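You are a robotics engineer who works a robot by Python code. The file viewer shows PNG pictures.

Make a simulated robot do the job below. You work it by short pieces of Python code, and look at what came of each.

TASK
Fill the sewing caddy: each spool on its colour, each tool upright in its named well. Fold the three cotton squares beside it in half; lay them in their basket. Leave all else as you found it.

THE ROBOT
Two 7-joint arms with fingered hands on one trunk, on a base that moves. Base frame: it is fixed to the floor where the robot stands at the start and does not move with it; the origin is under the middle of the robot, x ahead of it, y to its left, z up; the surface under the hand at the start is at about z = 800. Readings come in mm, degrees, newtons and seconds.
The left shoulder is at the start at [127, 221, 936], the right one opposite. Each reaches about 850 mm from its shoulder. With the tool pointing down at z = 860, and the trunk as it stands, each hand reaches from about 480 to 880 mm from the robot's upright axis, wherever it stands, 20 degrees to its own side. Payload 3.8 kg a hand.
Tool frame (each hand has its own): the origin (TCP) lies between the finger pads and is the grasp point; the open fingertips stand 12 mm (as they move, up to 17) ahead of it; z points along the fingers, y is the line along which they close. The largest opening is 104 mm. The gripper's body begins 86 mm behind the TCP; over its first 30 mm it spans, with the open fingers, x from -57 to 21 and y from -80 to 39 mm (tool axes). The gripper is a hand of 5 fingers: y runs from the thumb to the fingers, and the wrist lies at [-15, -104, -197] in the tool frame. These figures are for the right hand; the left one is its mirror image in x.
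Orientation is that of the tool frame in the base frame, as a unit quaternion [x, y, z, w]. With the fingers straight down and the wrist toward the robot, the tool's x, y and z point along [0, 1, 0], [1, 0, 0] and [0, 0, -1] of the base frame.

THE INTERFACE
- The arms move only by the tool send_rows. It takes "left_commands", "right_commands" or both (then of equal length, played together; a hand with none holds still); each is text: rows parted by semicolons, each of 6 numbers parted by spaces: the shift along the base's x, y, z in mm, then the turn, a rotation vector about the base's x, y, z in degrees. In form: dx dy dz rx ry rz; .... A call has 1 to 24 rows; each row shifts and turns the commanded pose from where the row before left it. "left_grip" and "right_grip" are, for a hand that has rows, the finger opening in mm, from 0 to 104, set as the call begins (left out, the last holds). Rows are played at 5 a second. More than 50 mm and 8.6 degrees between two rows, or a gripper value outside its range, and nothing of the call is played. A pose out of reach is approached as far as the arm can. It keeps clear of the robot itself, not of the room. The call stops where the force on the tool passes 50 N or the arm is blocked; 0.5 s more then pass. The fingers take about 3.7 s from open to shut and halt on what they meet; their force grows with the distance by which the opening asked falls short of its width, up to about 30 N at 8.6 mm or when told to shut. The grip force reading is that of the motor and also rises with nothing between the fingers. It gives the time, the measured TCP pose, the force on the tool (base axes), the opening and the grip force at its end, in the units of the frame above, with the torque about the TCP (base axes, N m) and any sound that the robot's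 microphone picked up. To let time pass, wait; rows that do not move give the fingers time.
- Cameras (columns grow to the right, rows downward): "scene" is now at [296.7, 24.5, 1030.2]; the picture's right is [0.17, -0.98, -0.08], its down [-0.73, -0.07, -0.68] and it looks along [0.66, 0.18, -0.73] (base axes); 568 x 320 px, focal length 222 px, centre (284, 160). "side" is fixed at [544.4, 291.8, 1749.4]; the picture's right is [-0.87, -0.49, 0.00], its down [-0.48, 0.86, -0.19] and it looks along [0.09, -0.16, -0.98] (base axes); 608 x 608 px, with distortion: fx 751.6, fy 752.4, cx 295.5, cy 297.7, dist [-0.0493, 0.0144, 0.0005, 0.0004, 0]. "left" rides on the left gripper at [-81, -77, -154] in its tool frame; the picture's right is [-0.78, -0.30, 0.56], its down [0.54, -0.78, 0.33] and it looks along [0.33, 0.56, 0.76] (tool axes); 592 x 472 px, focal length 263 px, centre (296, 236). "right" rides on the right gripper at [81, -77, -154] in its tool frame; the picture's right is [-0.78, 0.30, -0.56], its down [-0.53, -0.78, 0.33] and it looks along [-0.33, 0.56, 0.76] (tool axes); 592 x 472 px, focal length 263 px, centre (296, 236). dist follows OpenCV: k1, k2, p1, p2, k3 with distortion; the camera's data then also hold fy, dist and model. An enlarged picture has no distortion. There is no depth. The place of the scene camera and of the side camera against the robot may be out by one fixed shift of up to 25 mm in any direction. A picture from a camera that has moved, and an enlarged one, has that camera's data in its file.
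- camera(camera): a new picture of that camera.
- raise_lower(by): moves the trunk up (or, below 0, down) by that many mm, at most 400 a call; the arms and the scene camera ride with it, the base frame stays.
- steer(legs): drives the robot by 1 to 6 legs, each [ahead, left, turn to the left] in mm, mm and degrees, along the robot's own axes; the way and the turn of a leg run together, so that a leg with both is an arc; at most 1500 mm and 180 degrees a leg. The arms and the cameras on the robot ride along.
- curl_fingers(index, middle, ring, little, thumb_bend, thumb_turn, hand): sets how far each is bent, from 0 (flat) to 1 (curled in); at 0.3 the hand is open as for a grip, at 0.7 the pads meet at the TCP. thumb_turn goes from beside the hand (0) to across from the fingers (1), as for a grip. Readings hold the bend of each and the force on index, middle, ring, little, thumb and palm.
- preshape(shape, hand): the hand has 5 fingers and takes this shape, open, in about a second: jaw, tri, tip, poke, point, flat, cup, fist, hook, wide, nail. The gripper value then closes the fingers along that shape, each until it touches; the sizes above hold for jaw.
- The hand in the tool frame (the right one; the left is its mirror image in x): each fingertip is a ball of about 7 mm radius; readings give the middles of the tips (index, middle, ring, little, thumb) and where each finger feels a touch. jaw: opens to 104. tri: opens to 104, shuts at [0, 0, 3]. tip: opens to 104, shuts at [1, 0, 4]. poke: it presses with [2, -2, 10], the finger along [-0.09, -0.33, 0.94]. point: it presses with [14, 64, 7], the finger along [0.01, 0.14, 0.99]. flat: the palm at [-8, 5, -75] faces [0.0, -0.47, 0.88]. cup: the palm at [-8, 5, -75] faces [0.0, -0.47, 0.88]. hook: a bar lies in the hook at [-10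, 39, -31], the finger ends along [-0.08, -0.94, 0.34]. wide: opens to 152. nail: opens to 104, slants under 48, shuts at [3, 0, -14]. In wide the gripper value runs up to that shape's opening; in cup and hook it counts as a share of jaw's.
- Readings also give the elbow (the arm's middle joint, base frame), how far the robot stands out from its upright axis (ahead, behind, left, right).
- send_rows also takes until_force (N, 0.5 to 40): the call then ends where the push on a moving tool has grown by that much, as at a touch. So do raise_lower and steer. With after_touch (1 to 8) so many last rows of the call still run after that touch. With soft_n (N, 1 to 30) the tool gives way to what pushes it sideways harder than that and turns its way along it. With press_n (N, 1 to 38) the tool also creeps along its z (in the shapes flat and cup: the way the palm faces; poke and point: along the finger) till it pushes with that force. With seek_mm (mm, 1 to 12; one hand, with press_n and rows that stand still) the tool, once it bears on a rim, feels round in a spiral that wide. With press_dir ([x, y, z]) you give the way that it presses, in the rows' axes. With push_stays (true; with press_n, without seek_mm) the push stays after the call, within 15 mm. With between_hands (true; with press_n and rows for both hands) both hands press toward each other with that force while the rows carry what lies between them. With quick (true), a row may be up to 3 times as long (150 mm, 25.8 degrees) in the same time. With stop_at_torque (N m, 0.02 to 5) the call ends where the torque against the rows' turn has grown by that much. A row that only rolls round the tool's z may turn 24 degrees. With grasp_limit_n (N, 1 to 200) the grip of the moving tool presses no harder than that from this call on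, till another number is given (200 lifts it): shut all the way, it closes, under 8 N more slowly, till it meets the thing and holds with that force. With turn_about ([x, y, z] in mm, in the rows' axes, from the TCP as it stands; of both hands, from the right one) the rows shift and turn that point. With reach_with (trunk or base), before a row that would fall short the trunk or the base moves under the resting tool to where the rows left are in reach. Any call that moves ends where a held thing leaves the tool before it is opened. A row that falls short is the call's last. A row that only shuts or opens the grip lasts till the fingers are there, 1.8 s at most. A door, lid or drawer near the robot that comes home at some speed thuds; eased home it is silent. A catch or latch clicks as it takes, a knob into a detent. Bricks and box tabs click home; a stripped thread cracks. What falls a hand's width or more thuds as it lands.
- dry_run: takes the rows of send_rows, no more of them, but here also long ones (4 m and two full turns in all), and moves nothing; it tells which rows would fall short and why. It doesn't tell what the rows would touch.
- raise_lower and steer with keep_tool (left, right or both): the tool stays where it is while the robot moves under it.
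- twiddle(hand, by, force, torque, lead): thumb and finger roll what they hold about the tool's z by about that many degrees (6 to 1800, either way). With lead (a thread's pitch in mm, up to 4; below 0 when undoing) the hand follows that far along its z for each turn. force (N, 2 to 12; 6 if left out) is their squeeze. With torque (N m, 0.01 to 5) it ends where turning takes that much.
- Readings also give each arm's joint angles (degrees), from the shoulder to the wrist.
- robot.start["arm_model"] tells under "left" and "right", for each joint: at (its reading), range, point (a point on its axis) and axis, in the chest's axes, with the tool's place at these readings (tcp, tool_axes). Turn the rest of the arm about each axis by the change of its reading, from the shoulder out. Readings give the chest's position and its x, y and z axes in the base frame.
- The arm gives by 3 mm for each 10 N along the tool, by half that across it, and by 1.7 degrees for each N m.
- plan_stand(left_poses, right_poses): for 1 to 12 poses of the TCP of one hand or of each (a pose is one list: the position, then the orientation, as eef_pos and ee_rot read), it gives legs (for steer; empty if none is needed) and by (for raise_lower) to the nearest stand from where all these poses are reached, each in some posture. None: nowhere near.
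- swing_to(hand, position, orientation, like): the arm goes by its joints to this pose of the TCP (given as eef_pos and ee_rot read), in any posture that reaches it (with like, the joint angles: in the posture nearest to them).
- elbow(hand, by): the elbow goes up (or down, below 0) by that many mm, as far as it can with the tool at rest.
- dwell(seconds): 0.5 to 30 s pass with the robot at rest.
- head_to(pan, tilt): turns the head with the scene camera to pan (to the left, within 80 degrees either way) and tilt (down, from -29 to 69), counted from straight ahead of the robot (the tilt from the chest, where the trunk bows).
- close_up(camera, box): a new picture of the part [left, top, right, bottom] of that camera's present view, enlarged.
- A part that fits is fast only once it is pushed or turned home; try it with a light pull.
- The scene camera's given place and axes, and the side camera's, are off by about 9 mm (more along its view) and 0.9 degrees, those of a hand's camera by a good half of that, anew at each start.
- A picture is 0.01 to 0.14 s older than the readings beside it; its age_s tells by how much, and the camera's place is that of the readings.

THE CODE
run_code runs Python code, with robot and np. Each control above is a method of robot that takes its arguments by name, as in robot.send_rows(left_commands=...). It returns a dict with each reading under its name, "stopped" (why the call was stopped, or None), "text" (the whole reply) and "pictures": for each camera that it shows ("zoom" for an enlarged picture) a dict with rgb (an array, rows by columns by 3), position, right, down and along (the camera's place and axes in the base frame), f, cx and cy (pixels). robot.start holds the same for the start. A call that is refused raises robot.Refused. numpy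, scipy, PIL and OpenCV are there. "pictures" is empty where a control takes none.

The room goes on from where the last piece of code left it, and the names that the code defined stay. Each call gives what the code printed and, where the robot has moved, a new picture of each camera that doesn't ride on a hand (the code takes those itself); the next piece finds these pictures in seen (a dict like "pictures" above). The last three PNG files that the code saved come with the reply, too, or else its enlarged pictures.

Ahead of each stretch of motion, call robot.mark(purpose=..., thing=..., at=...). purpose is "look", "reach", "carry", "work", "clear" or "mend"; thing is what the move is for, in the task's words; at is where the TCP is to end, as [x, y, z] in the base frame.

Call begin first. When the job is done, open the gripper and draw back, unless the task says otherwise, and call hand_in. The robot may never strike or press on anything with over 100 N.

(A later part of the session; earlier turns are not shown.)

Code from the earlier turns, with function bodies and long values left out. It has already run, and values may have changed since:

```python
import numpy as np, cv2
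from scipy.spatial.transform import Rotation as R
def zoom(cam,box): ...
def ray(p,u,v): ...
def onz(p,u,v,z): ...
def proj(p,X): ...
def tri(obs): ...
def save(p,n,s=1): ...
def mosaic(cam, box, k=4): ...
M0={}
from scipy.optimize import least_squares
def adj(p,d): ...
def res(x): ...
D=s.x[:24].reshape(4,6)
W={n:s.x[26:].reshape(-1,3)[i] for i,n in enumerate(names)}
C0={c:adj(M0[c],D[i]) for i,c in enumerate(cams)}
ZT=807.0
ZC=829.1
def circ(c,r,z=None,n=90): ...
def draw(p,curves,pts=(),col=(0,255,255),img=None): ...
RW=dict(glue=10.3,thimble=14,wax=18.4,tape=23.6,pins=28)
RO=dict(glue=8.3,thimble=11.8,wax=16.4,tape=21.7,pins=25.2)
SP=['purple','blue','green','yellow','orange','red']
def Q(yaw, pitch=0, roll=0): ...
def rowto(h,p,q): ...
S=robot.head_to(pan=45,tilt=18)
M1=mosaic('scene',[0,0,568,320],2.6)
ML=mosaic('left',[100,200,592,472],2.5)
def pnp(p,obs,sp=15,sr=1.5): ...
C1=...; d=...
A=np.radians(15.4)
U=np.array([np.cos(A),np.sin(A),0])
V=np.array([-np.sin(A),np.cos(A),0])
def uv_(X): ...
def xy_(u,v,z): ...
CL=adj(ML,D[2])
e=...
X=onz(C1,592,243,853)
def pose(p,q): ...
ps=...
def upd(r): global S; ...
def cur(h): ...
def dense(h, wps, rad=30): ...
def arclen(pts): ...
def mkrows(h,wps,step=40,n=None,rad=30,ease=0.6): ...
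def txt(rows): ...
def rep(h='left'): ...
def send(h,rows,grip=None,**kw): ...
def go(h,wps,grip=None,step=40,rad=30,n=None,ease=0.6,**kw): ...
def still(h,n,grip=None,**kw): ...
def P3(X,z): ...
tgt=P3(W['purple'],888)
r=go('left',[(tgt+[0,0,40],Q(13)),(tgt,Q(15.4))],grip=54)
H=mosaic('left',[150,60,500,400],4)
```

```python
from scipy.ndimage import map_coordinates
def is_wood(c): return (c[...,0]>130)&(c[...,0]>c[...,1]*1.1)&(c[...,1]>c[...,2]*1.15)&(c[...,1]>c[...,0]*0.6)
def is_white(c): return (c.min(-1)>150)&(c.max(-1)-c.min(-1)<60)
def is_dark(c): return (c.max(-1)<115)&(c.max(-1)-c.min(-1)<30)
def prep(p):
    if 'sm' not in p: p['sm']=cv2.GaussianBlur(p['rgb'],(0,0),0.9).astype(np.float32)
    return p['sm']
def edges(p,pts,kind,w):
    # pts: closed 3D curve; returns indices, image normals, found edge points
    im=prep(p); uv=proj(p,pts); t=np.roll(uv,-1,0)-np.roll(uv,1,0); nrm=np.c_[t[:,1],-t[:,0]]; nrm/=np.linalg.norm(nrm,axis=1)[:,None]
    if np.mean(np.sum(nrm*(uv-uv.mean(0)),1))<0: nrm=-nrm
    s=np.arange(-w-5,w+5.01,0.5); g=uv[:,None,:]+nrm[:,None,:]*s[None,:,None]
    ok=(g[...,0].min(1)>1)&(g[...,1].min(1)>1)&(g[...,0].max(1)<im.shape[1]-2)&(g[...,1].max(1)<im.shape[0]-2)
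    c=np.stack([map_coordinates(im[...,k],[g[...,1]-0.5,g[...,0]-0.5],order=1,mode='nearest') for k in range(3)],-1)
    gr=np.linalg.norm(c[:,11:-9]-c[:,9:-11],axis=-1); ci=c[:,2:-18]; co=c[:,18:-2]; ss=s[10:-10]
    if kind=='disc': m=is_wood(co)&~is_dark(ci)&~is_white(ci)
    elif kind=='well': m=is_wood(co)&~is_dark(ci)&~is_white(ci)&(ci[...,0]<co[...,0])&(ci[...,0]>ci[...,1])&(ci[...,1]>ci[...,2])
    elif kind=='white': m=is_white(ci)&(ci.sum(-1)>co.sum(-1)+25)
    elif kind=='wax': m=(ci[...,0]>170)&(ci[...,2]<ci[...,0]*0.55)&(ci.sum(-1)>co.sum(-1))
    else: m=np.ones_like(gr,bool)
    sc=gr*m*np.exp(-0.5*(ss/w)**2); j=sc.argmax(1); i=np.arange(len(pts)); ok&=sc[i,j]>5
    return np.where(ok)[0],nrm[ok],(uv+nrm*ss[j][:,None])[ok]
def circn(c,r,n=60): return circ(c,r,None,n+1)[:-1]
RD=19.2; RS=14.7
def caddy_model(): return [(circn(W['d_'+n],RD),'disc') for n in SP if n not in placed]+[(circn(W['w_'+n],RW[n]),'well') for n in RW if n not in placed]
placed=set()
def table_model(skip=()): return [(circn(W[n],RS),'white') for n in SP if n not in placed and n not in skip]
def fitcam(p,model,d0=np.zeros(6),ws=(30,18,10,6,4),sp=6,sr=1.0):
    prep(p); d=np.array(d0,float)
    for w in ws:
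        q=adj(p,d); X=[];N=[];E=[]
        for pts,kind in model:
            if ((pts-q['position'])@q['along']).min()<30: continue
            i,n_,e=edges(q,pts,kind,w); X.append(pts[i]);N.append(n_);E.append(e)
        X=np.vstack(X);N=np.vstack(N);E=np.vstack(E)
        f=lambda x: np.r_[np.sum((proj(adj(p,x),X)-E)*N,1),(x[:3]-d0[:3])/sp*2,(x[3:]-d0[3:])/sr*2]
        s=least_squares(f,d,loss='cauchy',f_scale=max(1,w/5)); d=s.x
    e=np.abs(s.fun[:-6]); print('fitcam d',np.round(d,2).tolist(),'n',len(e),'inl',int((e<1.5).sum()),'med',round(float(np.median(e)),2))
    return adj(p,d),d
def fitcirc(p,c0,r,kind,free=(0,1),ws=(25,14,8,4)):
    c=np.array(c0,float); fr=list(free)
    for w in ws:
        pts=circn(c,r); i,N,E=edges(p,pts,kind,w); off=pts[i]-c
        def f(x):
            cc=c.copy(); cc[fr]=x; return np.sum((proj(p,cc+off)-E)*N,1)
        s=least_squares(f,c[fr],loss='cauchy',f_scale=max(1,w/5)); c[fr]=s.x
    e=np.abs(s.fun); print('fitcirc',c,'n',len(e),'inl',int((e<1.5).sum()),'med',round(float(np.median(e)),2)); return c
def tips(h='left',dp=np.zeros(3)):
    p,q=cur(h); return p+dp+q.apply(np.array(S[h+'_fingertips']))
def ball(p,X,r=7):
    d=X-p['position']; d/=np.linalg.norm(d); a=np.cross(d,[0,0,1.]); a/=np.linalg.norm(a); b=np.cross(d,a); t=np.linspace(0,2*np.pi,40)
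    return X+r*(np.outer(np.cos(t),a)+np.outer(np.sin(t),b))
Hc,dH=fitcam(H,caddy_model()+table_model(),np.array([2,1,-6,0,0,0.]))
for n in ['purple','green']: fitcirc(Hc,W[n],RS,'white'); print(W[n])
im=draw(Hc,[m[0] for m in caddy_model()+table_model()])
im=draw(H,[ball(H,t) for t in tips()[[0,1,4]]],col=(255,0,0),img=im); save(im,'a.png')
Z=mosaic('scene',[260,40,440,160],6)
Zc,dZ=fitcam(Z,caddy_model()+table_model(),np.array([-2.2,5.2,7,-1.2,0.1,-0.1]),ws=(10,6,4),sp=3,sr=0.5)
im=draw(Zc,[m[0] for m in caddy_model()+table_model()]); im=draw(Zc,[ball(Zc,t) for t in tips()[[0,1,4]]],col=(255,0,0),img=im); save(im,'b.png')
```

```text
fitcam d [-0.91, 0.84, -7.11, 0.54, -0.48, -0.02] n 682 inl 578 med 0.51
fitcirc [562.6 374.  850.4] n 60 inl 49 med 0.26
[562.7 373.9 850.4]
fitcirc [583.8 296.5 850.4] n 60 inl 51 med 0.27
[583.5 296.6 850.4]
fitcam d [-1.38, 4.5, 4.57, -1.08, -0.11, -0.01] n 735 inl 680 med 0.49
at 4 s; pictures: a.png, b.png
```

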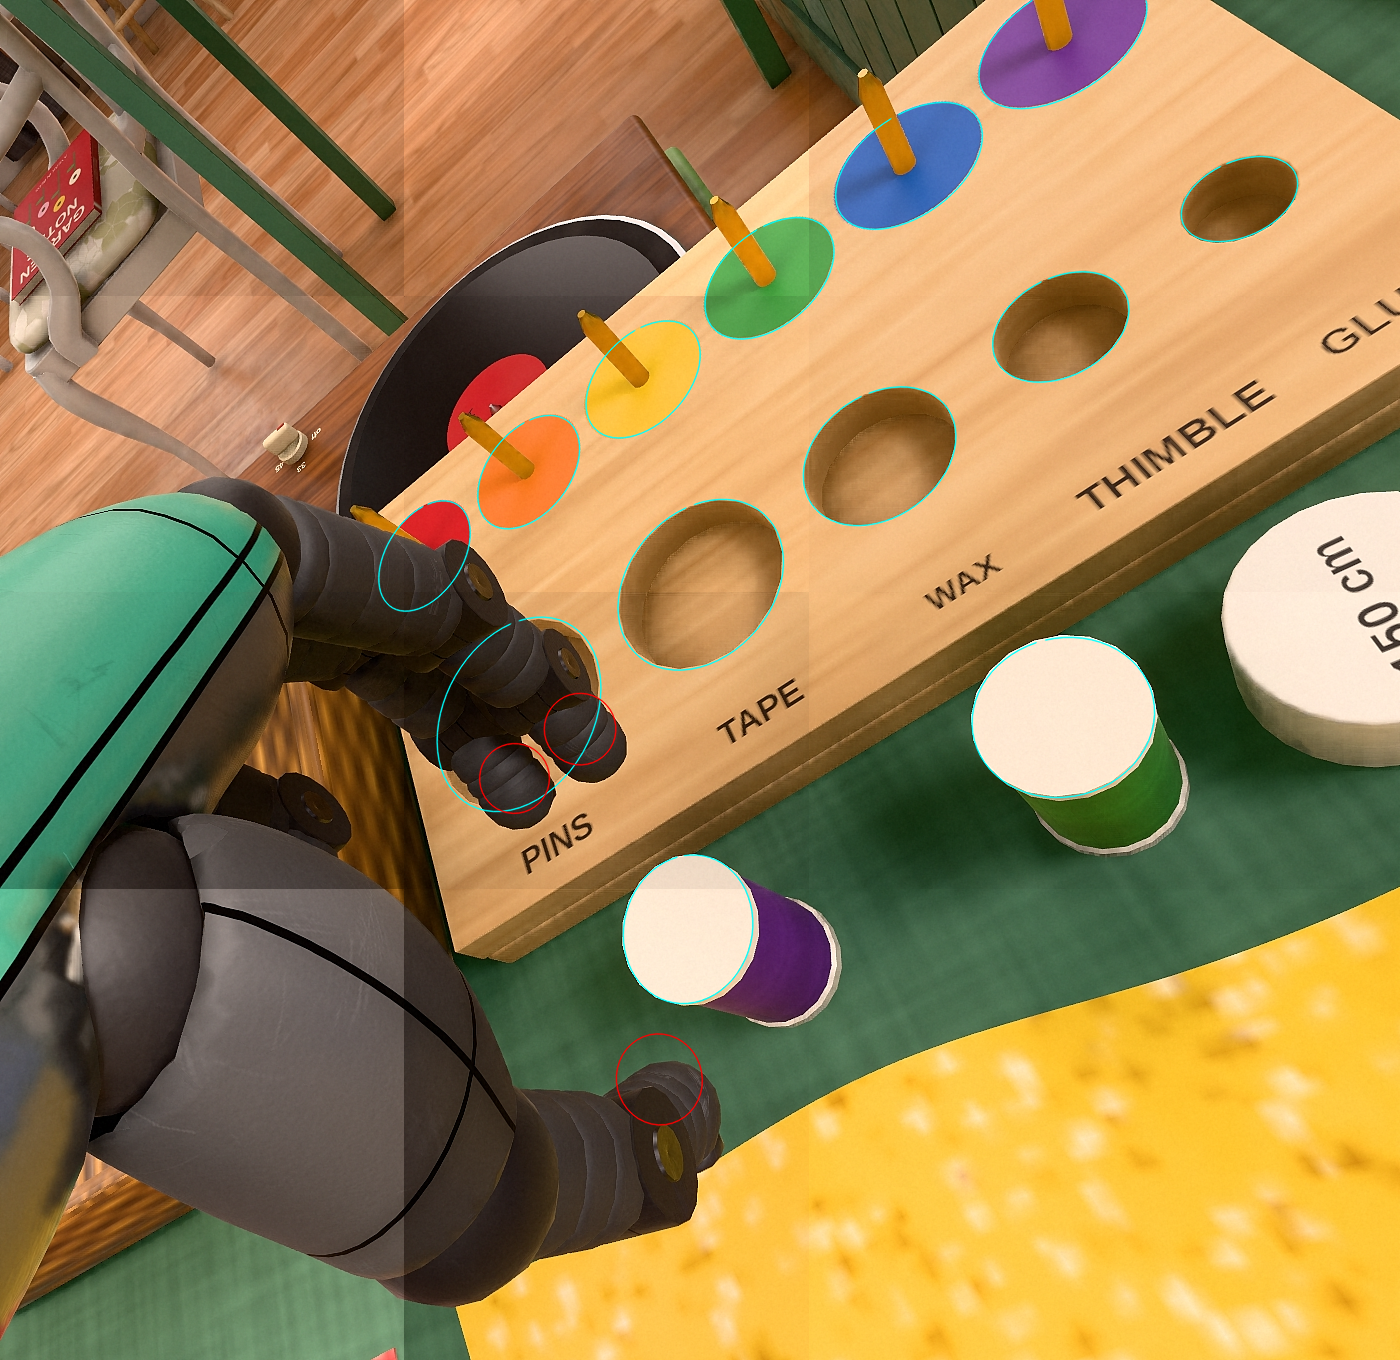

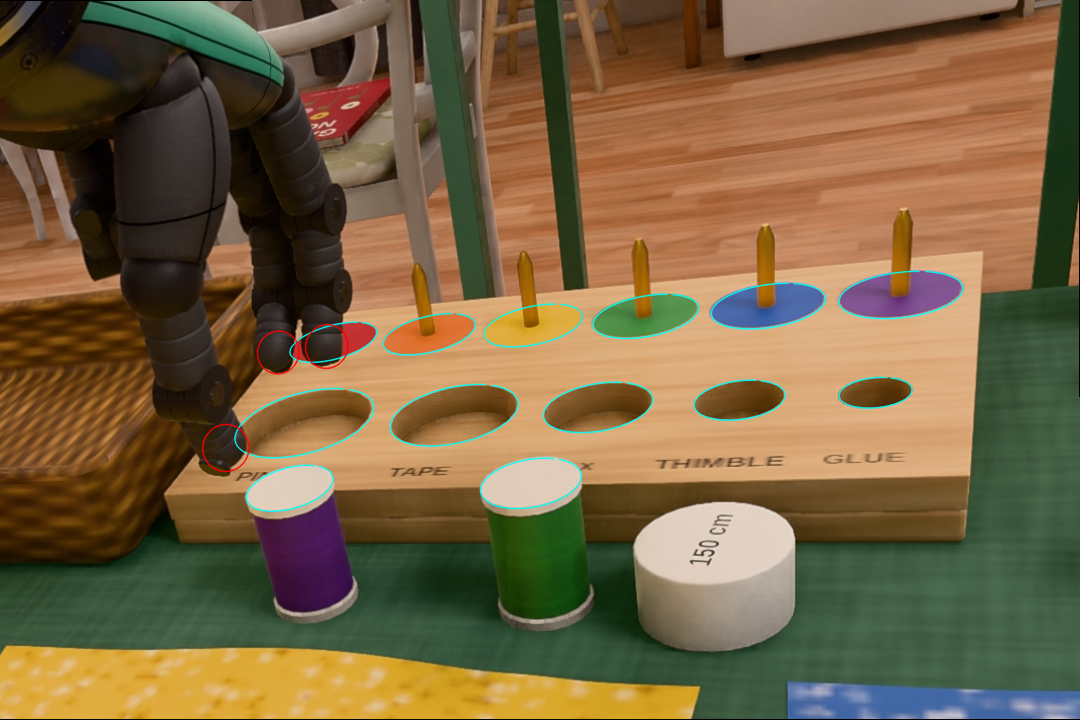

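```python
T=tips()[[0,1,4]]; offs=[]
for t,a,b in zip(T,[(590,746),(520,793),(676,1106)],[(322,344),(276,351),(221,448)]):
    X,e=tri([(Hc,*a),(Zc,*b)]); print(X-t,np.round(e,2)); offs.append(X-t)
off0=np.mean(offs,0); print(off0)
```

```text
[-10.2  -7.1   6.1] [0.1 0.1]
[-8.4 -6.7  4.9] [0.2 0.2]
[-5.6 -5.   3.4] [0.8 0.8]
[-8.1 -6.3  4.8]
at 4 s; pictures: none, as the robot has not moved
```

```python
S0=robot.start
def tips_of(Sx,h='left'): return np.array(Sx[h+'_eef_pos'])+R.from_quat(Sx[h+'_ee_rot']).apply(np.array(Sx[h+'_fingertips']))
def crop(p,X,half,s=3,balls=()):
    u,v=np.round(proj(p,X)).astype(int); im=np.pad(p['rgb'],((300,300),(300,300),(0,0)))[v-half+300:v+half+300,u-half+300:u+half+300]
    im=(255*(im/255.)**0.55).astype(np.uint8); im=cv2.resize(im,None,fx=s,fy=s,interpolation=cv2.INTER_CUBIC)
    q=dict(p,rgb=im,f=p['f']*s,cx=(p['cx']-u+half)*s,cy=(p['cy']-v+half)*s)
    q['rgb']=draw(q,[ball(q,b) for b in balls],col=(255,0,0)); return q
T0=tips_of(S0); T1=tips()
cr=[crop(M0['left'],T0[0],80,3,T0),crop(ML,T0[4],48,5,T0),crop(H,T1[0],80,3,T1),crop(H,T1[4],80,3,T1),crop(H,T1[1],80,3,T1),crop(C0['side'],T0[0],80,3,T0)]
save(np.vstack([np.hstack([c['rgb'] for c in cr[:3]]),np.hstack([c['rgb'] for c in cr[3:]])]),'a.png')
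Hs=mosaic('side',[150,380,420,600],4); Hs_c=adj(Hs,D[0])
save(draw(Hs_c,[ball(Hs_c,t) for t in T1]+[ball(Hs_c,Hc['position'],3),ball(Hs_c,H['position'],5),np.array([Hc['position'],Hc['position']-30*Hc['along']])],col=(255,0,0)),'b.png')
```

```text
at 4 s; pictures: a.png, b.png
```

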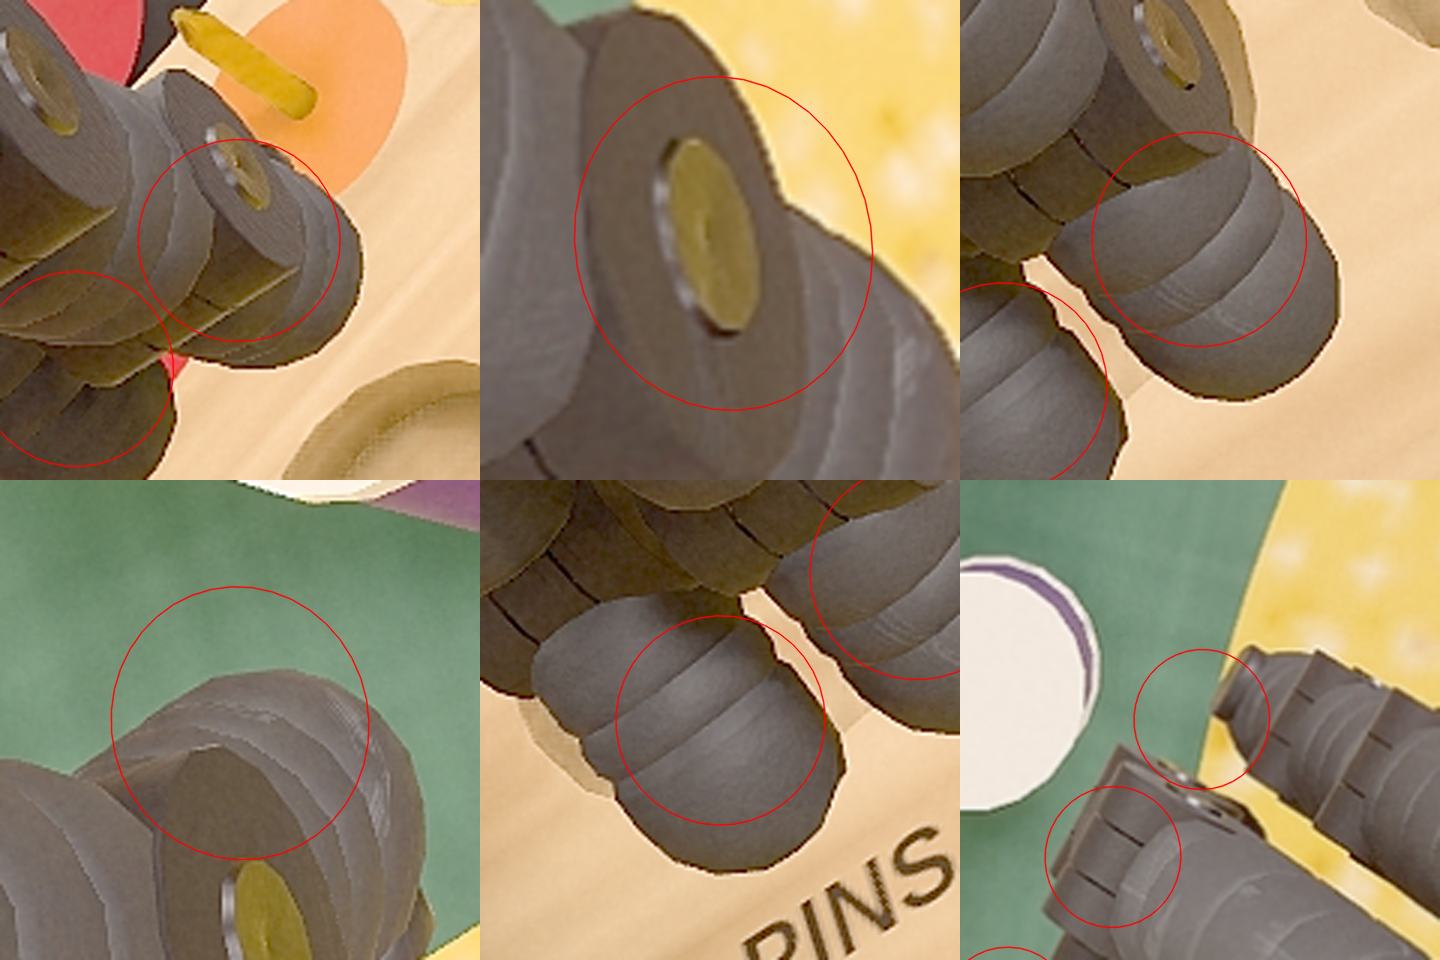

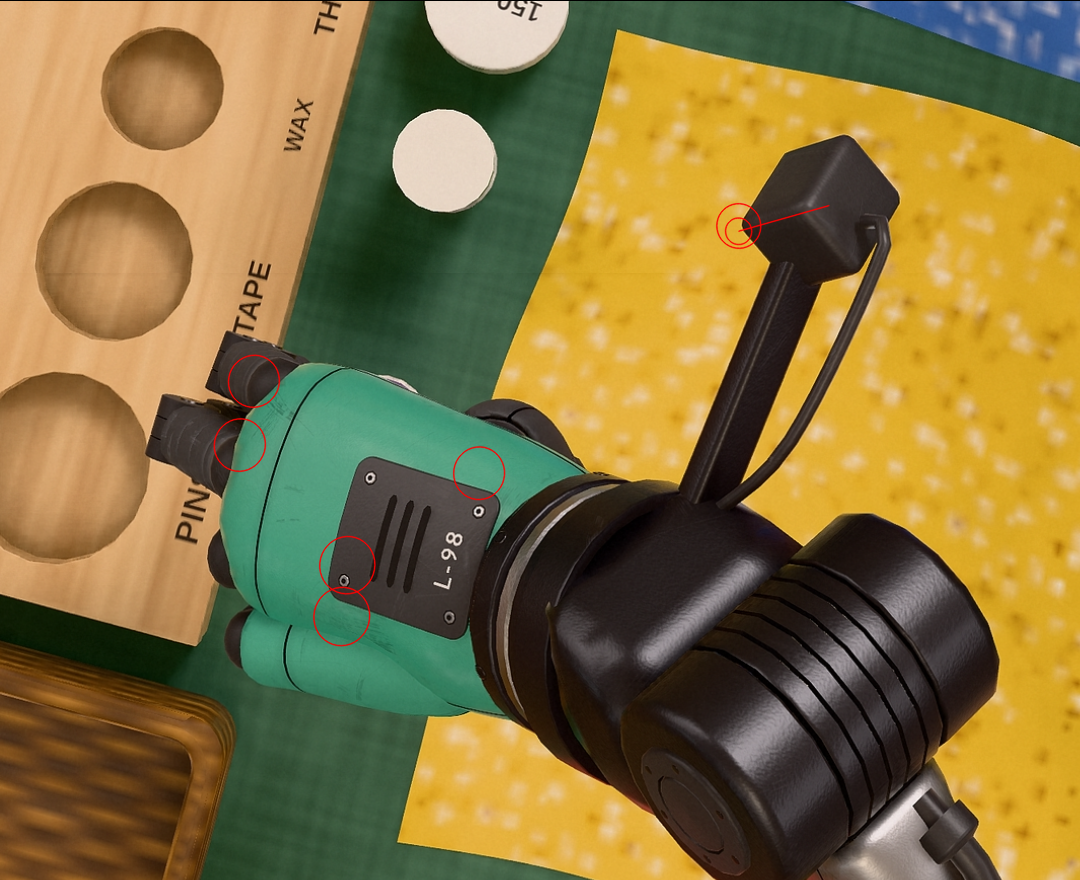

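```python
def camR(p): return np.c_[p['right'],p['down'],p['along']]
def orth(M): return R.from_matrix(M)
pt,qt=cur('left'); MT=qt.inv().apply(H['position']-pt); MR=qt.inv()*orth(camR(H)); print(MT)
def tool_from(pc,m):
    mr=R.from_rotvec(np.radians(m[3:]))*MR; q=orth(camR(pc))*mr.inv(); return pc['position']-q.apply(MT+m[:3]),q
ft0=np.array(S0['left_fingertips']); ft1=np.array(S['left_fingertips'])
def ob(raw,X,o): return np.round(proj(raw,X))+o
ob0=[(C0['left'],0,ob(M0['left'],T0[0],np.array([22,27])/3),2),(CL,4,np.array([588,478]),3),(C0['side'],0,ob(C0['side'],T0[0],np.array([72,-5])/3),3)]
ob1=[(Hc,0,ob(H,T1[0],np.array([32,55])/3),2),(Hc,1,ob(H,T1[1],np.array([17,50])/3),2),(Hc,4,ob(H,T1[4],np.array([55,90])/3),3),(Zc,0,np.array([322,344]),2),(Zc,1,np.array([276,351]),2),(Zc,4,np.array([221,448]),2)]
def f(m):
    o=[]
    for pc,ft,obs,qq in((C0['left'],ft0,ob0,R.from_quat(S0['left_ee_rot'])),(Hc,ft1,ob1,qt)):
        p,q=tool_from(pc,m)
        for c,i,uv,sg in obs: o+=list((proj(c,p+q.apply(ft[i]))-uv)/sg)
        o+=list(np.degrees((q*qq.inv()).as_rotvec())/0.4)
    return np.r_[o,m[:3]/8,m[3:]/0.5]
s=least_squares(f,np.zeros(6)); mL=s.x; print(mL,s.fun)
p,q=tool_from(Hc,mL); print(p-pt,np.round(np.degrees((q*qt.inv()).as_rotvec()),2))
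p,q=tool_from(C0['left'],mL); print(p-S0['left_eef_pos'],np.round(np.degrees((q*R.from_quat(S0['left_ee_rot']).inv()).as_rotvec()),2))
```

```text
[ -81.1  -77.3 -153.9]
[ 5.3  7.8 10.3 -0.6  0.2  0.4] [-0.7 -1.5 -0.8 -0.6 -0.3  0.1  0.1  0.9  0.3 -0.6 -3.6 -0.2 -0.7  0.2  4.9  0.9  1.8 -1.   1.3  0.2  1.8  0.4  0.   0.9  0.7  1.   1.3 -1.1  0.4
  0.7]
[-7.7 -5.6  3.5] [0.2 0.  0.3]
[-5.8 -4.   2.7] [0.1 0.4 0.1]
at 4 s; pictures: none, as the robot has not moved
```

```python
OFF={'left':np.array([-7.7,-5.6,3.5]),'right':np.zeros(3)}
def goW(h,wps,**kw): return go(h,[(np.array(p,float)-OFF[h],q) for p,q in wps],**kw)
def true(h): return cur(h)[0]+OFF[h]
def pred_d(Hraw,h='left',m=None):
    m=mL if m is None else m
    p,q=cur(h); pos=p+OFF[h]+q.apply(MT+m[:3]); rq=q*R.from_rotvec(np.radians(m[3:]))*MR
    return np.r_[pos-Hraw['position'],np.degrees((rq*orth(camR(Hraw)).inv()).as_rotvec())]
def loc(model,box=(150,60,560,440),k=4,ws=(24,14,8,5,4),**kw):
    global H,Hc,dH,TQ
    H=mosaic('left',box,k); Hc,dH=fitcam(H,model,pred_d(H),ws=ws,sp=3,sr=0.4,**kw)
    p,TQ=tool_from(Hc,mL); OFF['left']=p-cur('left')[0]
    print('offset',OFF['left'],'rot',np.round(np.degrees((TQ*cur('left')[1].inv()).as_rotvec()),2).tolist(),'true',p)
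def close(h,lim,n=6,to=0):
    return still(h,n,to,grasp_limit_n=lim)
g=P3(W['purple'],844)-U*1.0
goW('left',[(g+[0,0,22],Q(15.4)),(g,Q(15.4))],grip=46,step=22)
r=close('left',15,1); print(S['left_fingertips'], r['text'][:900])
loc(caddy_model()+table_model(skip=['purple']))
c=fitcirc(Hc,W['purple'],RS,'white')
save(draw(Hc,[m[0] for m in caddy_model()]+[circ(c,RS),circ(c,RS,ZT)]),'a.png')
```

```text
left t 5.5 pos [569.3, 378.6, 840.9] F [0.0, -0.2, 0.3] w 44.7 ff [0.1, 0.0, 0.1, 0.0, 0.0, 0.0] stop None
left t 7.2 pos [569.4, 378.5, 840.8] F [0.0, -0.1, 0.2] w 23.1 ff [4.2, 5.7, 0.1, 0.0, 9.5, 0.1] stop None
[[-8.6, 16.6, 4.3], [8.8, 18.1, 3.6], [25.3, -6.4, -58.6], [35.9, -7.1, -65.4], [0.3, -19.5, 2.9]] time: 7.2
left_eef_pos: [569.4, 378.5, 840.8]
left_ee_rot: [0.606, 0.795, -0.001, 0.001]
left_contact_force: [0.0, -0.1, 0.2]
left_mean force: [-0.01, -0.13, 0.36]
left_wrist_torque: [0.0, 0.0, -0.01]
left_grip_width: 23.1
left_finger_force: 10.8
left_shape: tri
left_bend: [0.63, 0.62, 0.98, 0.98, 0.61, 1.0]
left_finger forces: [4.2, 5.7, 0.1, 0.0, 9.5, 0.1]
left_fingertips: [[-8.6, 16.6, 4.3], [8.8, 18.1, 3.6], [25.3, -6.4, -58.6], [35.9, -7.1, -65.4], [0.3, -19.5, 2.9]]
left_touch: [[-5.7, 12.5, 4.4], [7.8, 13.1, 3.7], -, -, [0.3, -14.2, 3.2]]
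left_joint angles: [123.7, 84.7, -82.0, 115.7, 71.6, -79.2, 46.6]
left_elbow: [181.9, 509.0, 949.1]
right_eef_pos: [474.9, -74.2, 1015.3]
right_ee_rot: [0.705, 0.709, -0.004, -0.002]
right_contact_force: [0.1, -0.1, -0.1]
right_mean force: [0.06, 0.05, -0.03]
right_wrist_torque: [0.01, 0.01, 0.01]
right_grip_width: 103.6
right_finger_force: 0.2
r
fitcam d [-1.1, 1.33, -5.42, 0.44, -0.41, -0.05] n 549 inl 456 med 0.52
offset [-8.  -5.2  5.3] rot [0.1, 0.07, 0.27] true [561.4 373.3 846.1]
fitcirc [561.1 374.1 850.4] n 45 inl 32 med 0.75
at 7 s; pictures: scene, side, a.png
```

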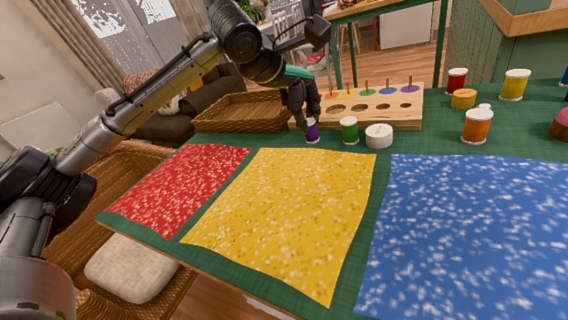

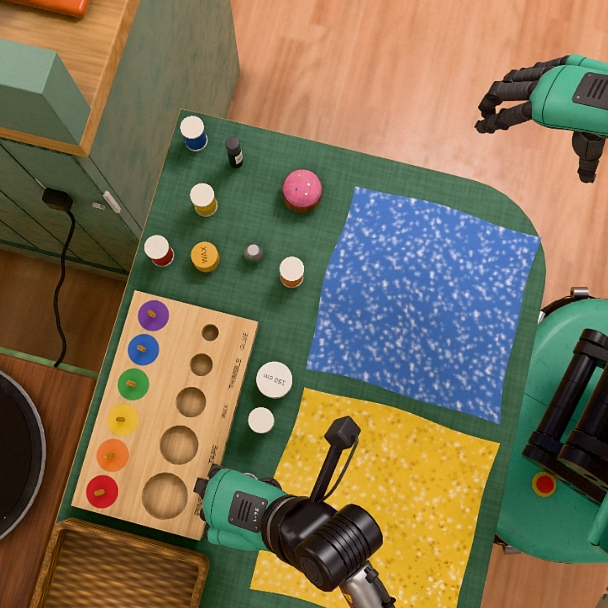

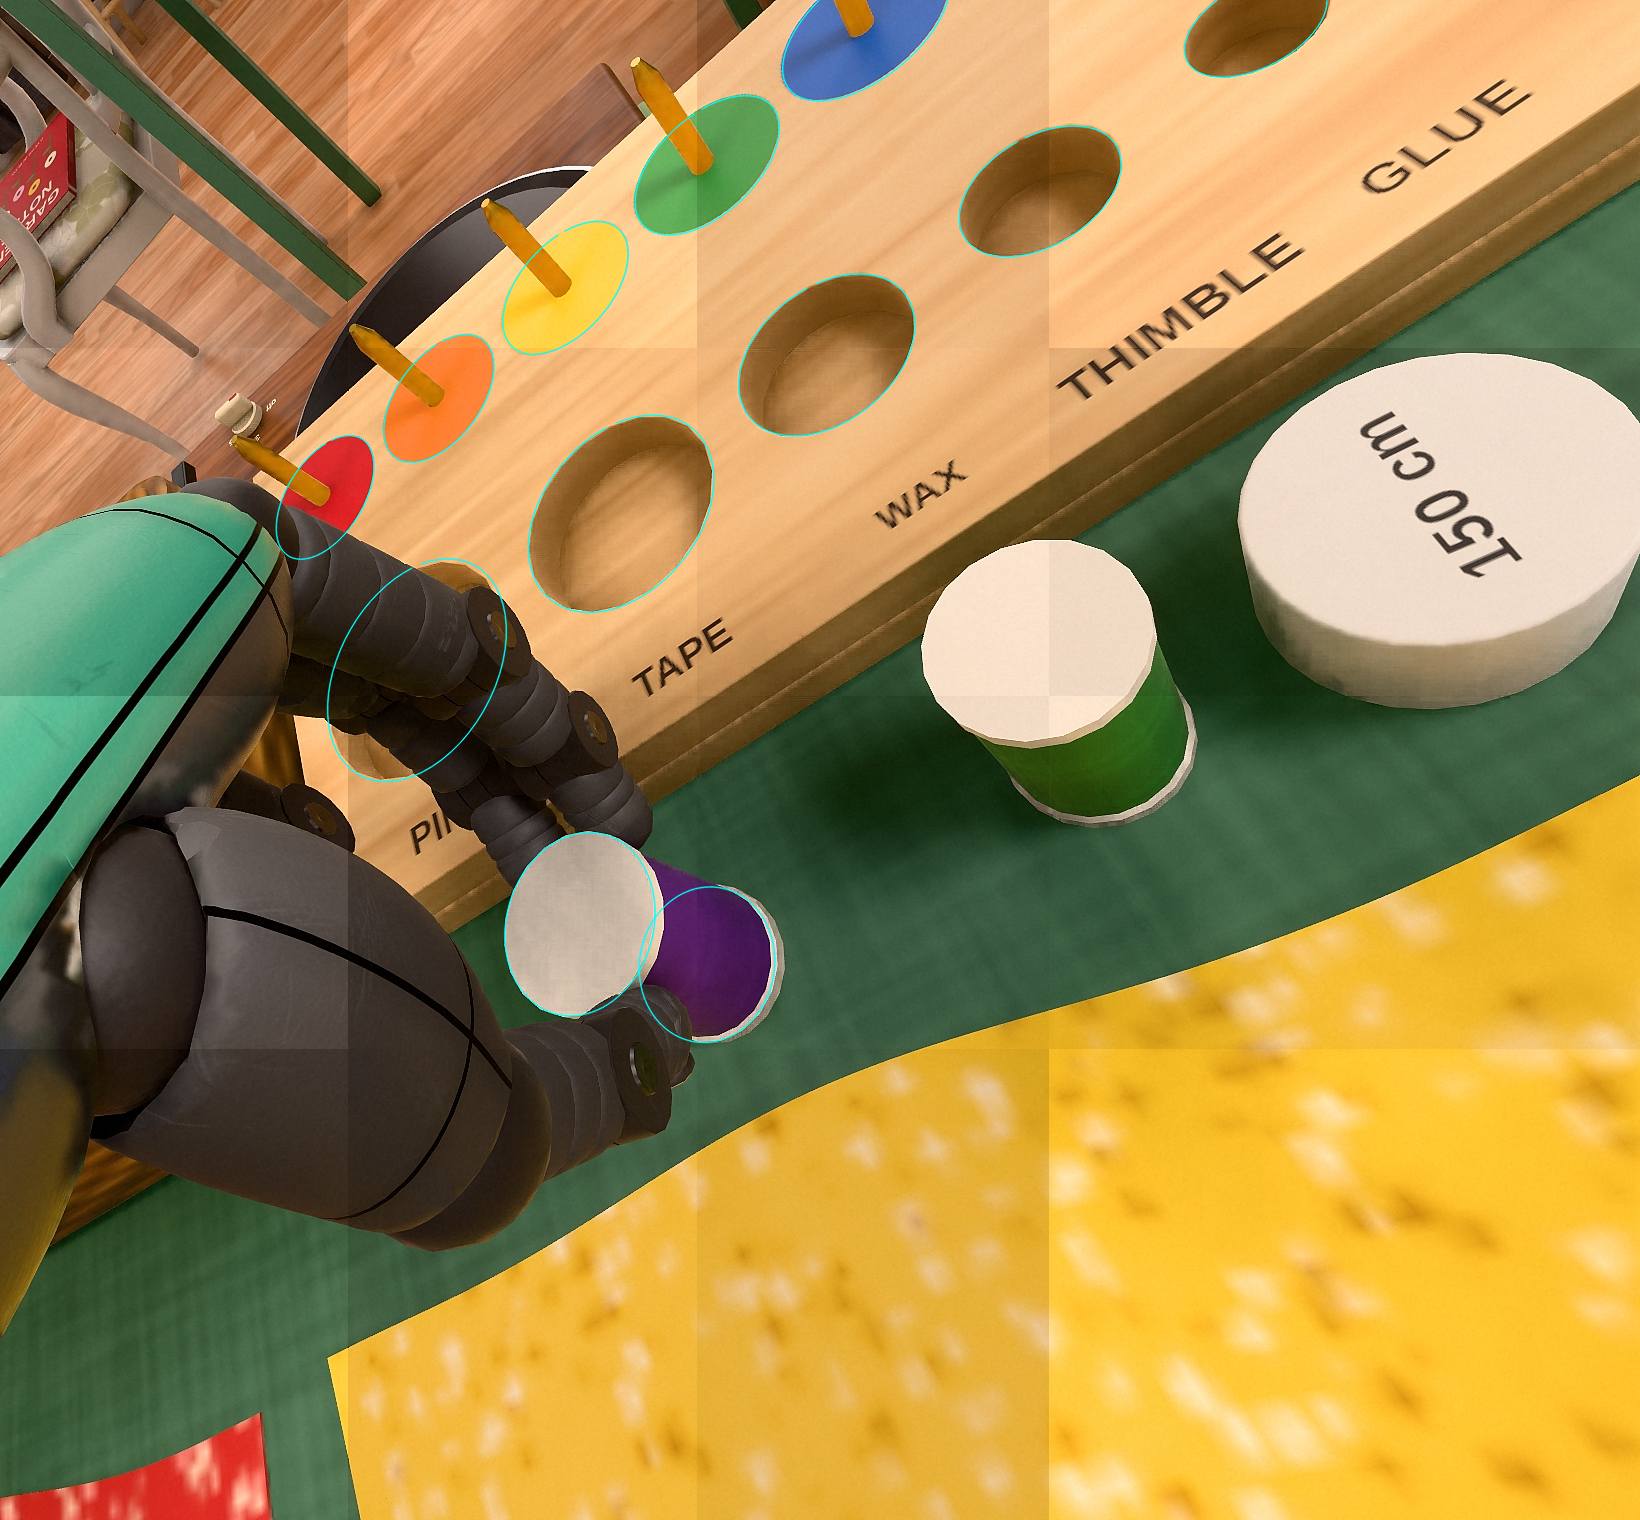

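```python
def is_green(c): return (c[...,1]>c[...,0]*1.2)&(c[...,1]>c[...,2]*1.1)&(c[...,1]<140)&(c[...,2]>c[...,1]*0.45)
_edges=edges
def edges2(p,pts,kind,w):
    if kind!='foot': return _edges(p,pts,kind,w)
    im=prep(p); uv=proj(p,pts); t=np.roll(uv,-1,0)-np.roll(uv,1,0); nrm=np.c_[t[:,1],-t[:,0]]; nrm/=np.linalg.norm(nrm,axis=1)[:,None]
    if np.mean(np.sum(nrm*(uv-uv.mean(0)),1))<0: nrm=-nrm
    s=np.arange(-w-5,w+5.01,0.5); g=uv[:,None,:]+nrm[:,None,:]*s[None,:,None]
    c0=pts.mean(0); rad=pts-c0; rad/=np.linalg.norm(rad,axis=1)[:,None]; tc=(p['position']-pts)*[1,1,0]; tc/=np.linalg.norm(tc,axis=1)[:,None]
    ok=(np.sum(rad*tc,1)>-0.05)&(g[...,0].min(1)>1)&(g[...,1].min(1)>1)&(g[...,0].max(1)<im.shape[1]-2)&(g[...,1].max(1)<im.shape[0]-2)
    c=np.stack([map_coordinates(im[...,k],[g[...,1]-0.5,g[...,0]-0.5],order=1,mode='nearest') for k in range(3)],-1)
    gr=np.linalg.norm(c[:,11:-9]-c[:,9:-11],axis=-1); ci=c[:,6:-14]; co=c[:,14:-6]; ss=s[10:-10]
    m=is_green(co)&~is_green(ci)
    sc=gr*m*np.exp(-0.5*(ss/w)**2); j=sc.argmax(1); i=np.arange(len(pts)); ok&=sc[i,j]>4
    return np.where(ok)[0],nrm[ok],(uv+nrm*ss[j][:,None])[ok]
edges=edges2
ZS=850.6
def inhand(n,r=RS,ztop=ZS,kind='white'):
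    global HT,HB,HR
    t=fitcirc(Hc,P3(W[n],ztop),r,kind); b=fitcirc(Hc,P3(t,ZT),r,'foot')
    p=true('left'); HT=TQ.inv().apply(t-p); HB=TQ.inv().apply(b-p); HR=r
    print('top',HT,'bottom',HB,'lean',t-b); return t,b
def held():
    p=true('left'); return p+TQ.apply(HT),p+TQ.apply(HB)
def heldcurves():
    t,b=held(); ax=(t-b)/np.linalg.norm(t-b); rr=R.align_vectors([ax],[[0,0,1]])[0]; c=rr.apply(circ([0,0,0],HR)); return [t+c,b+c]
def show(n='a.png',curves=(),half=420,X=None,s=1):
    im=draw(Hc,list(curves)); u,v=np.round(proj(Hc,true('left') if X is None else X)).astype(int)
    save(im[max(0,v-half):v+half,max(0,u-half//2-100):u+half*3//2],n,s)
def upright_q(yaw):
    # tool orientation (as told) with this yaw that makes the held thing's axis vertical
    err=TQ*cur('left')[1].inv(); q=Q(yaw); ax=(err*q).apply(HT-HB); ax/=np.linalg.norm(ax)
    return R.align_vectors([[0,0,1]],[ax])[0]*q, err
t,b=inhand('purple'); show('a.png',heldcurves())
q,err=upright_q(15.4); tgt=P3(W['d_purple'],ZC+31+7)-(err*q).apply(HB); print(tgt)
robot.mark(purpose='carry',thing='purple spool',at=list(tgt-OFF['left']-[0,0,38]))
p=true('left')
goW('left',[(p+[0,0,62],None),(P3(tgt,tgt[2]+16)-U*30,q),(tgt,q)],rad=45)
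loc(caddy_model()+table_model(skip=['purple']))
print('held',held(),W['d_purple'])
show('b.png',heldcurves()+[m[0] for m in caddy_model()])
save(mosaic('right',[50,0,170,90],6),'c.png')
```

```text
fitcirc [561.1 374.  850.6] n 45 inl 33 med 0.77
fitcirc [560.6 372.1 807. ] n 28 inl 27 med 0.35
top [ 0.8 -0.2 -4.5] bottom [-0.9 -1.1 39.1] lean [ 0.5  1.9 43.6]
[762.7 252.7 906.3]
left t 9.4 pos [771.1, 258.0, 901.1] F [0.0, -0.6, 0.1] w 20.9 ff [6.2, 6.5, 0.1, 0.0, 13.5, 0.1] stop None
fitcam d [-3.29, 3.65, -6.29, 0.4, -0.28, -0.22] n 457 inl 414 med 0.5
offset [-10.4  -3.6   3.6] rot [0.08, 0.29, 0.09] true [760.7 254.4 904.7]
held (array([760.3, 254.8, 909.2]), array([759.9, 255.1, 865.5])) [762.3 253.2 829.2]
at 9 s; pictures: scene, side, a.png, b.png, c.png
```

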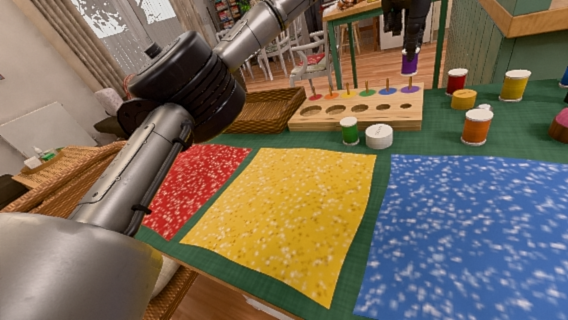

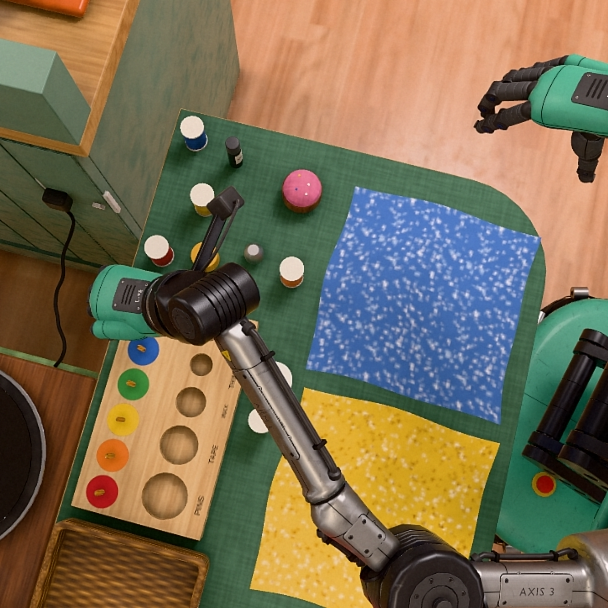

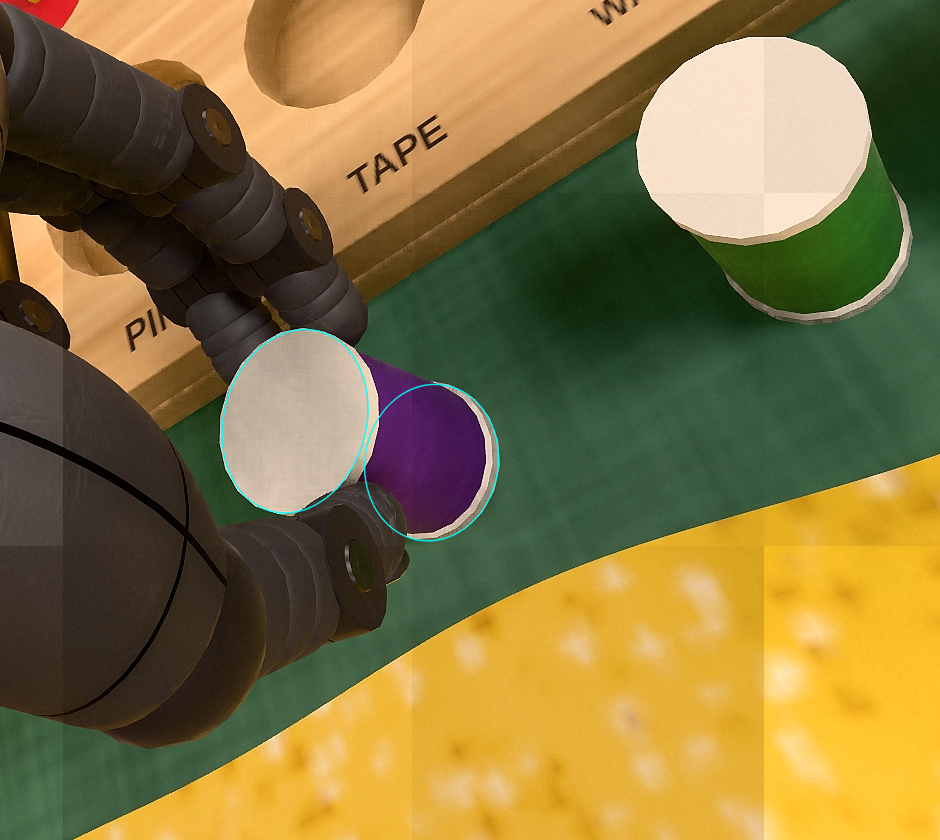

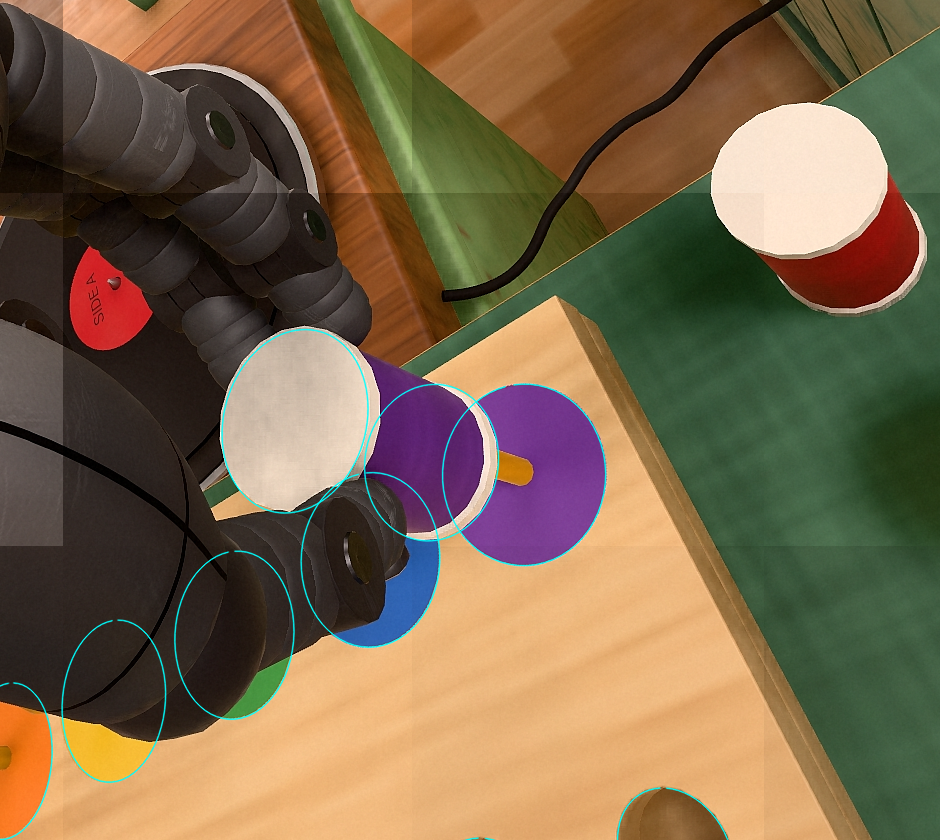

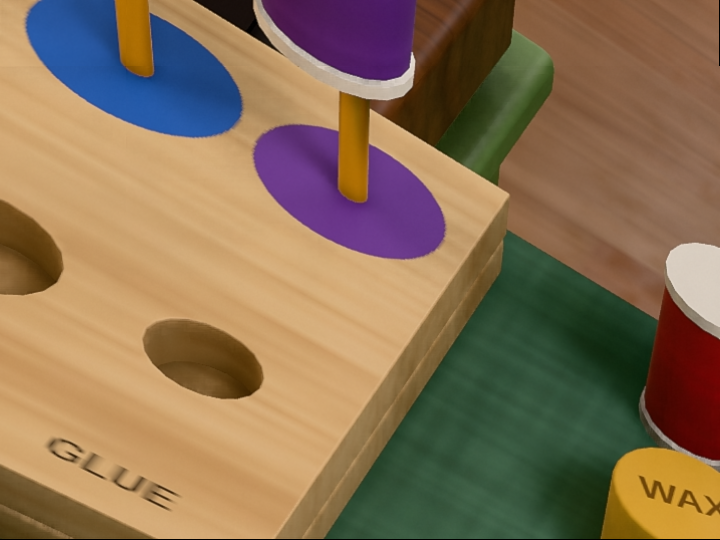

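```python
def lower(X,zb,force=6,over=2.5,step=9):
    t,b=held(); d=np.array(X)-b; d[2]=0; dz=zb-over-b[2]
    n=int(np.ceil(-(dz+1.5)/step)); rows=[np.r_[d[0],d[1],-1.5,0,0,0]]+[np.r_[0,0,(dz+1.5)/n,0,0,0]]*n
    r=send('left',np.array(rows),until_force=force); print('corr',d,'bottom now',held()[1]); return r
r=lower(W['d_purple'],ZC)
loc(caddy_model()+table_model(skip=['purple'])); print(held())
show('a.png',heldcurves())
```

```text
left t 11.6 pos [772.7, 256.3, 864.0] F [0.5, 0.1, 3.1] w 22.0 ff [7.7, 8.5, 0.0, 0.0, 14.7, 0.0] stop None
corr [ 2.4 -1.9  0. ] bottom now [761.5 253.4 828.4]
fitcam d [-2.59, 3.85, -5.82, 0.44, -0.12, -0.16] n 374 inl 349 med 0.53
offset [-10.1  -3.3   4.3] rot [0.01, 0.36, 0.18] true [762.6 253.  868.3]
(array([762.2, 253.4, 872.8]), array([761.9, 253.7, 829.1]))
at 12 s; pictures: scene, side, a.png
```

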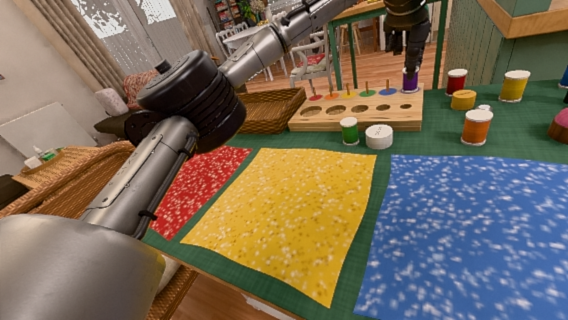

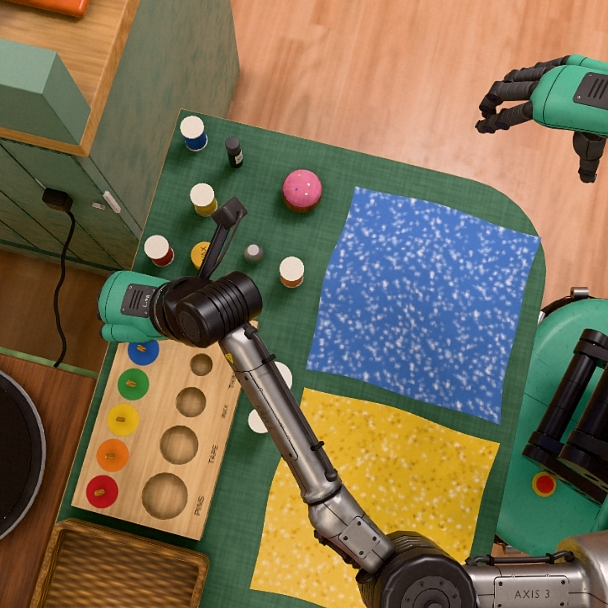

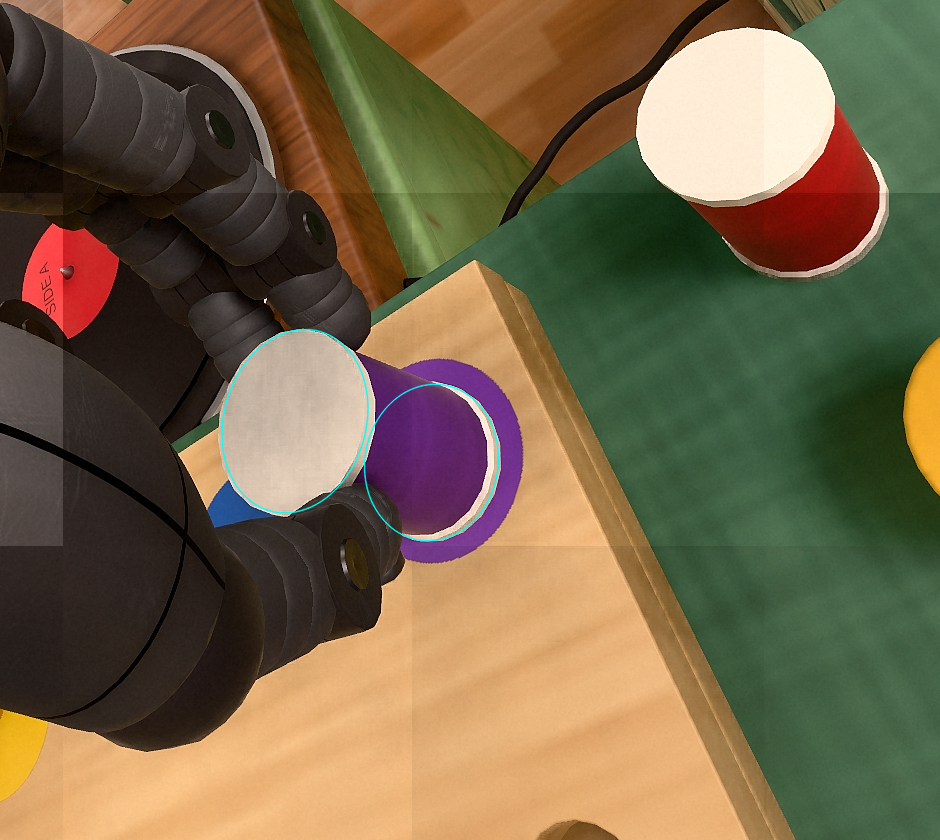

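```python
def fitfoot(n,r0,c0):
    x=np.r_[c0[:2],r0]
    for w in (14,8,5,4):
        dat=[]
        for c in C0.values():
            pts=circn(P3(x,ZT),x[2]); i,N,E=edges(c,pts,'foot',w); dat.append((c,(pts[i]-P3(x,ZT))/x[2],N,E))
        s=least_squares(lambda y:np.concatenate([np.sum((proj(c,P3(y,ZT)+o*y[2])-E)*N,1) for c,o,N,E in dat]),x,loss='cauchy'); x=s.x
    print(n,x,W[n],np.median(np.abs(s.fun)).round(2)); return x
RF={}
for n in RO:
    x=fitfoot(n,RO[n],W[n] if n!='pins' else np.array([685.5,22])); RF[n]=x[2]
    if n=='pins': W[n]=P3(x,830)
for n in SP: x=fitfoot(n,RS,W[n]); W[n][2]=ZS
def table_model(skip=()):
    m=[]
    for n in SP:
        if n in skip: continue
        if n in placed: m.append((circn(P3(W['d_'+n],ZC+43.6),RS,30),'white'))
        else: m+=[(circn(W[n],RS),'white'),(circn(P3(W[n],ZT),RS),'foot')]
    for n in RO:
        if n not in placed and n not in skip: m.append((circn(P3(W[n],ZT),RF[n]),'foot'))
    return m
def caddy_model(skip=()): return [(circn(W['d_'+n],RD),'disc') for n in SP if n not in skip]+[(circn(W['w_'+n],RW[n]),'well') for n in RW if n not in placed and n not in skip]
def full(skip=()): return caddy_model(skip)+table_model(skip)
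def release(n,to=46):
    robot.mark(purpose='clear',thing=n,at=list(cur('left')[0]+[0,0,35]))
    still('left',1,to); 
def approach(n,thing,q,zh=880,zg=845,zc=905,grip=50):
    p=true('left'); X=W[n]; robot.mark(purpose='reach',thing=thing,at=list(P3(X,zg)-OFF['left']))
    goW('left',[(P3(p,zc+6),None),(P3(X,zc+4),q),(P3(X,zh),q)],grip=grip,rad=22)
    loc(full()); show('a.png',[m[0] for m in full()])
release('purple spool'); placed.add('purple')
approach('red','red spool',Q(-10))
```

```text
glue [784.8  28.3  12.6] [780.2  26.2 872. ] 0.97
thimble [695.  120.4   8. ] [697.5 121.8 834.2] 2.05
wax [747.9 157.   17.4] [746.6 156.8 832.1] 0.01
tape [594.9 246.7  21.4] [594.8 246.5 831.5] 0.46
pins [685.6  21.5  26.1] [681.5  25.5 832. ] 0.5
purple [562.2 374.   14.6] [562.7 373.9 850.4] 0.48
blue [841.3  26.   15. ] [841.3  26.4 851.2] 0.91
green [582.9 296.7  14.4] [583.5 296.6 850.4] 0.45
yellow [784.2  95.7  15. ] [783.9  96.1 851.8] 0.97
orange [641.8 121.8  14.9] [641.6 122.3 852.4] 0.5
red [798.7 180.1  15. ] [798.5 180.3 850.4] 0.57
left t 13.3 pos [773.2, 256.1, 862.1] F [0.0, -0.1, 0.5] w 46.0 ff [0.0, 0.0, 0.0, 0.0, 0.0, 0.0] stop None
left t 15.0 pos [808.9, 183.0, 875.4] F [-0.2, -0.1, 0.8] w 48.8 ff [0.0, 0.0, 0.0, 0.0, 0.0, 0.0] stop None
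fitcam d [-2.98, 0.06, -7.61, 0.42, -0.99, -0.25] n 326 inl 242 med 0.85
offset [-10.9  -2.8   3.7] rot [0.31, -0.39, 0.03] true [798.  180.2 879.1]
at 15 s; pictures: scene, side, a.png
```

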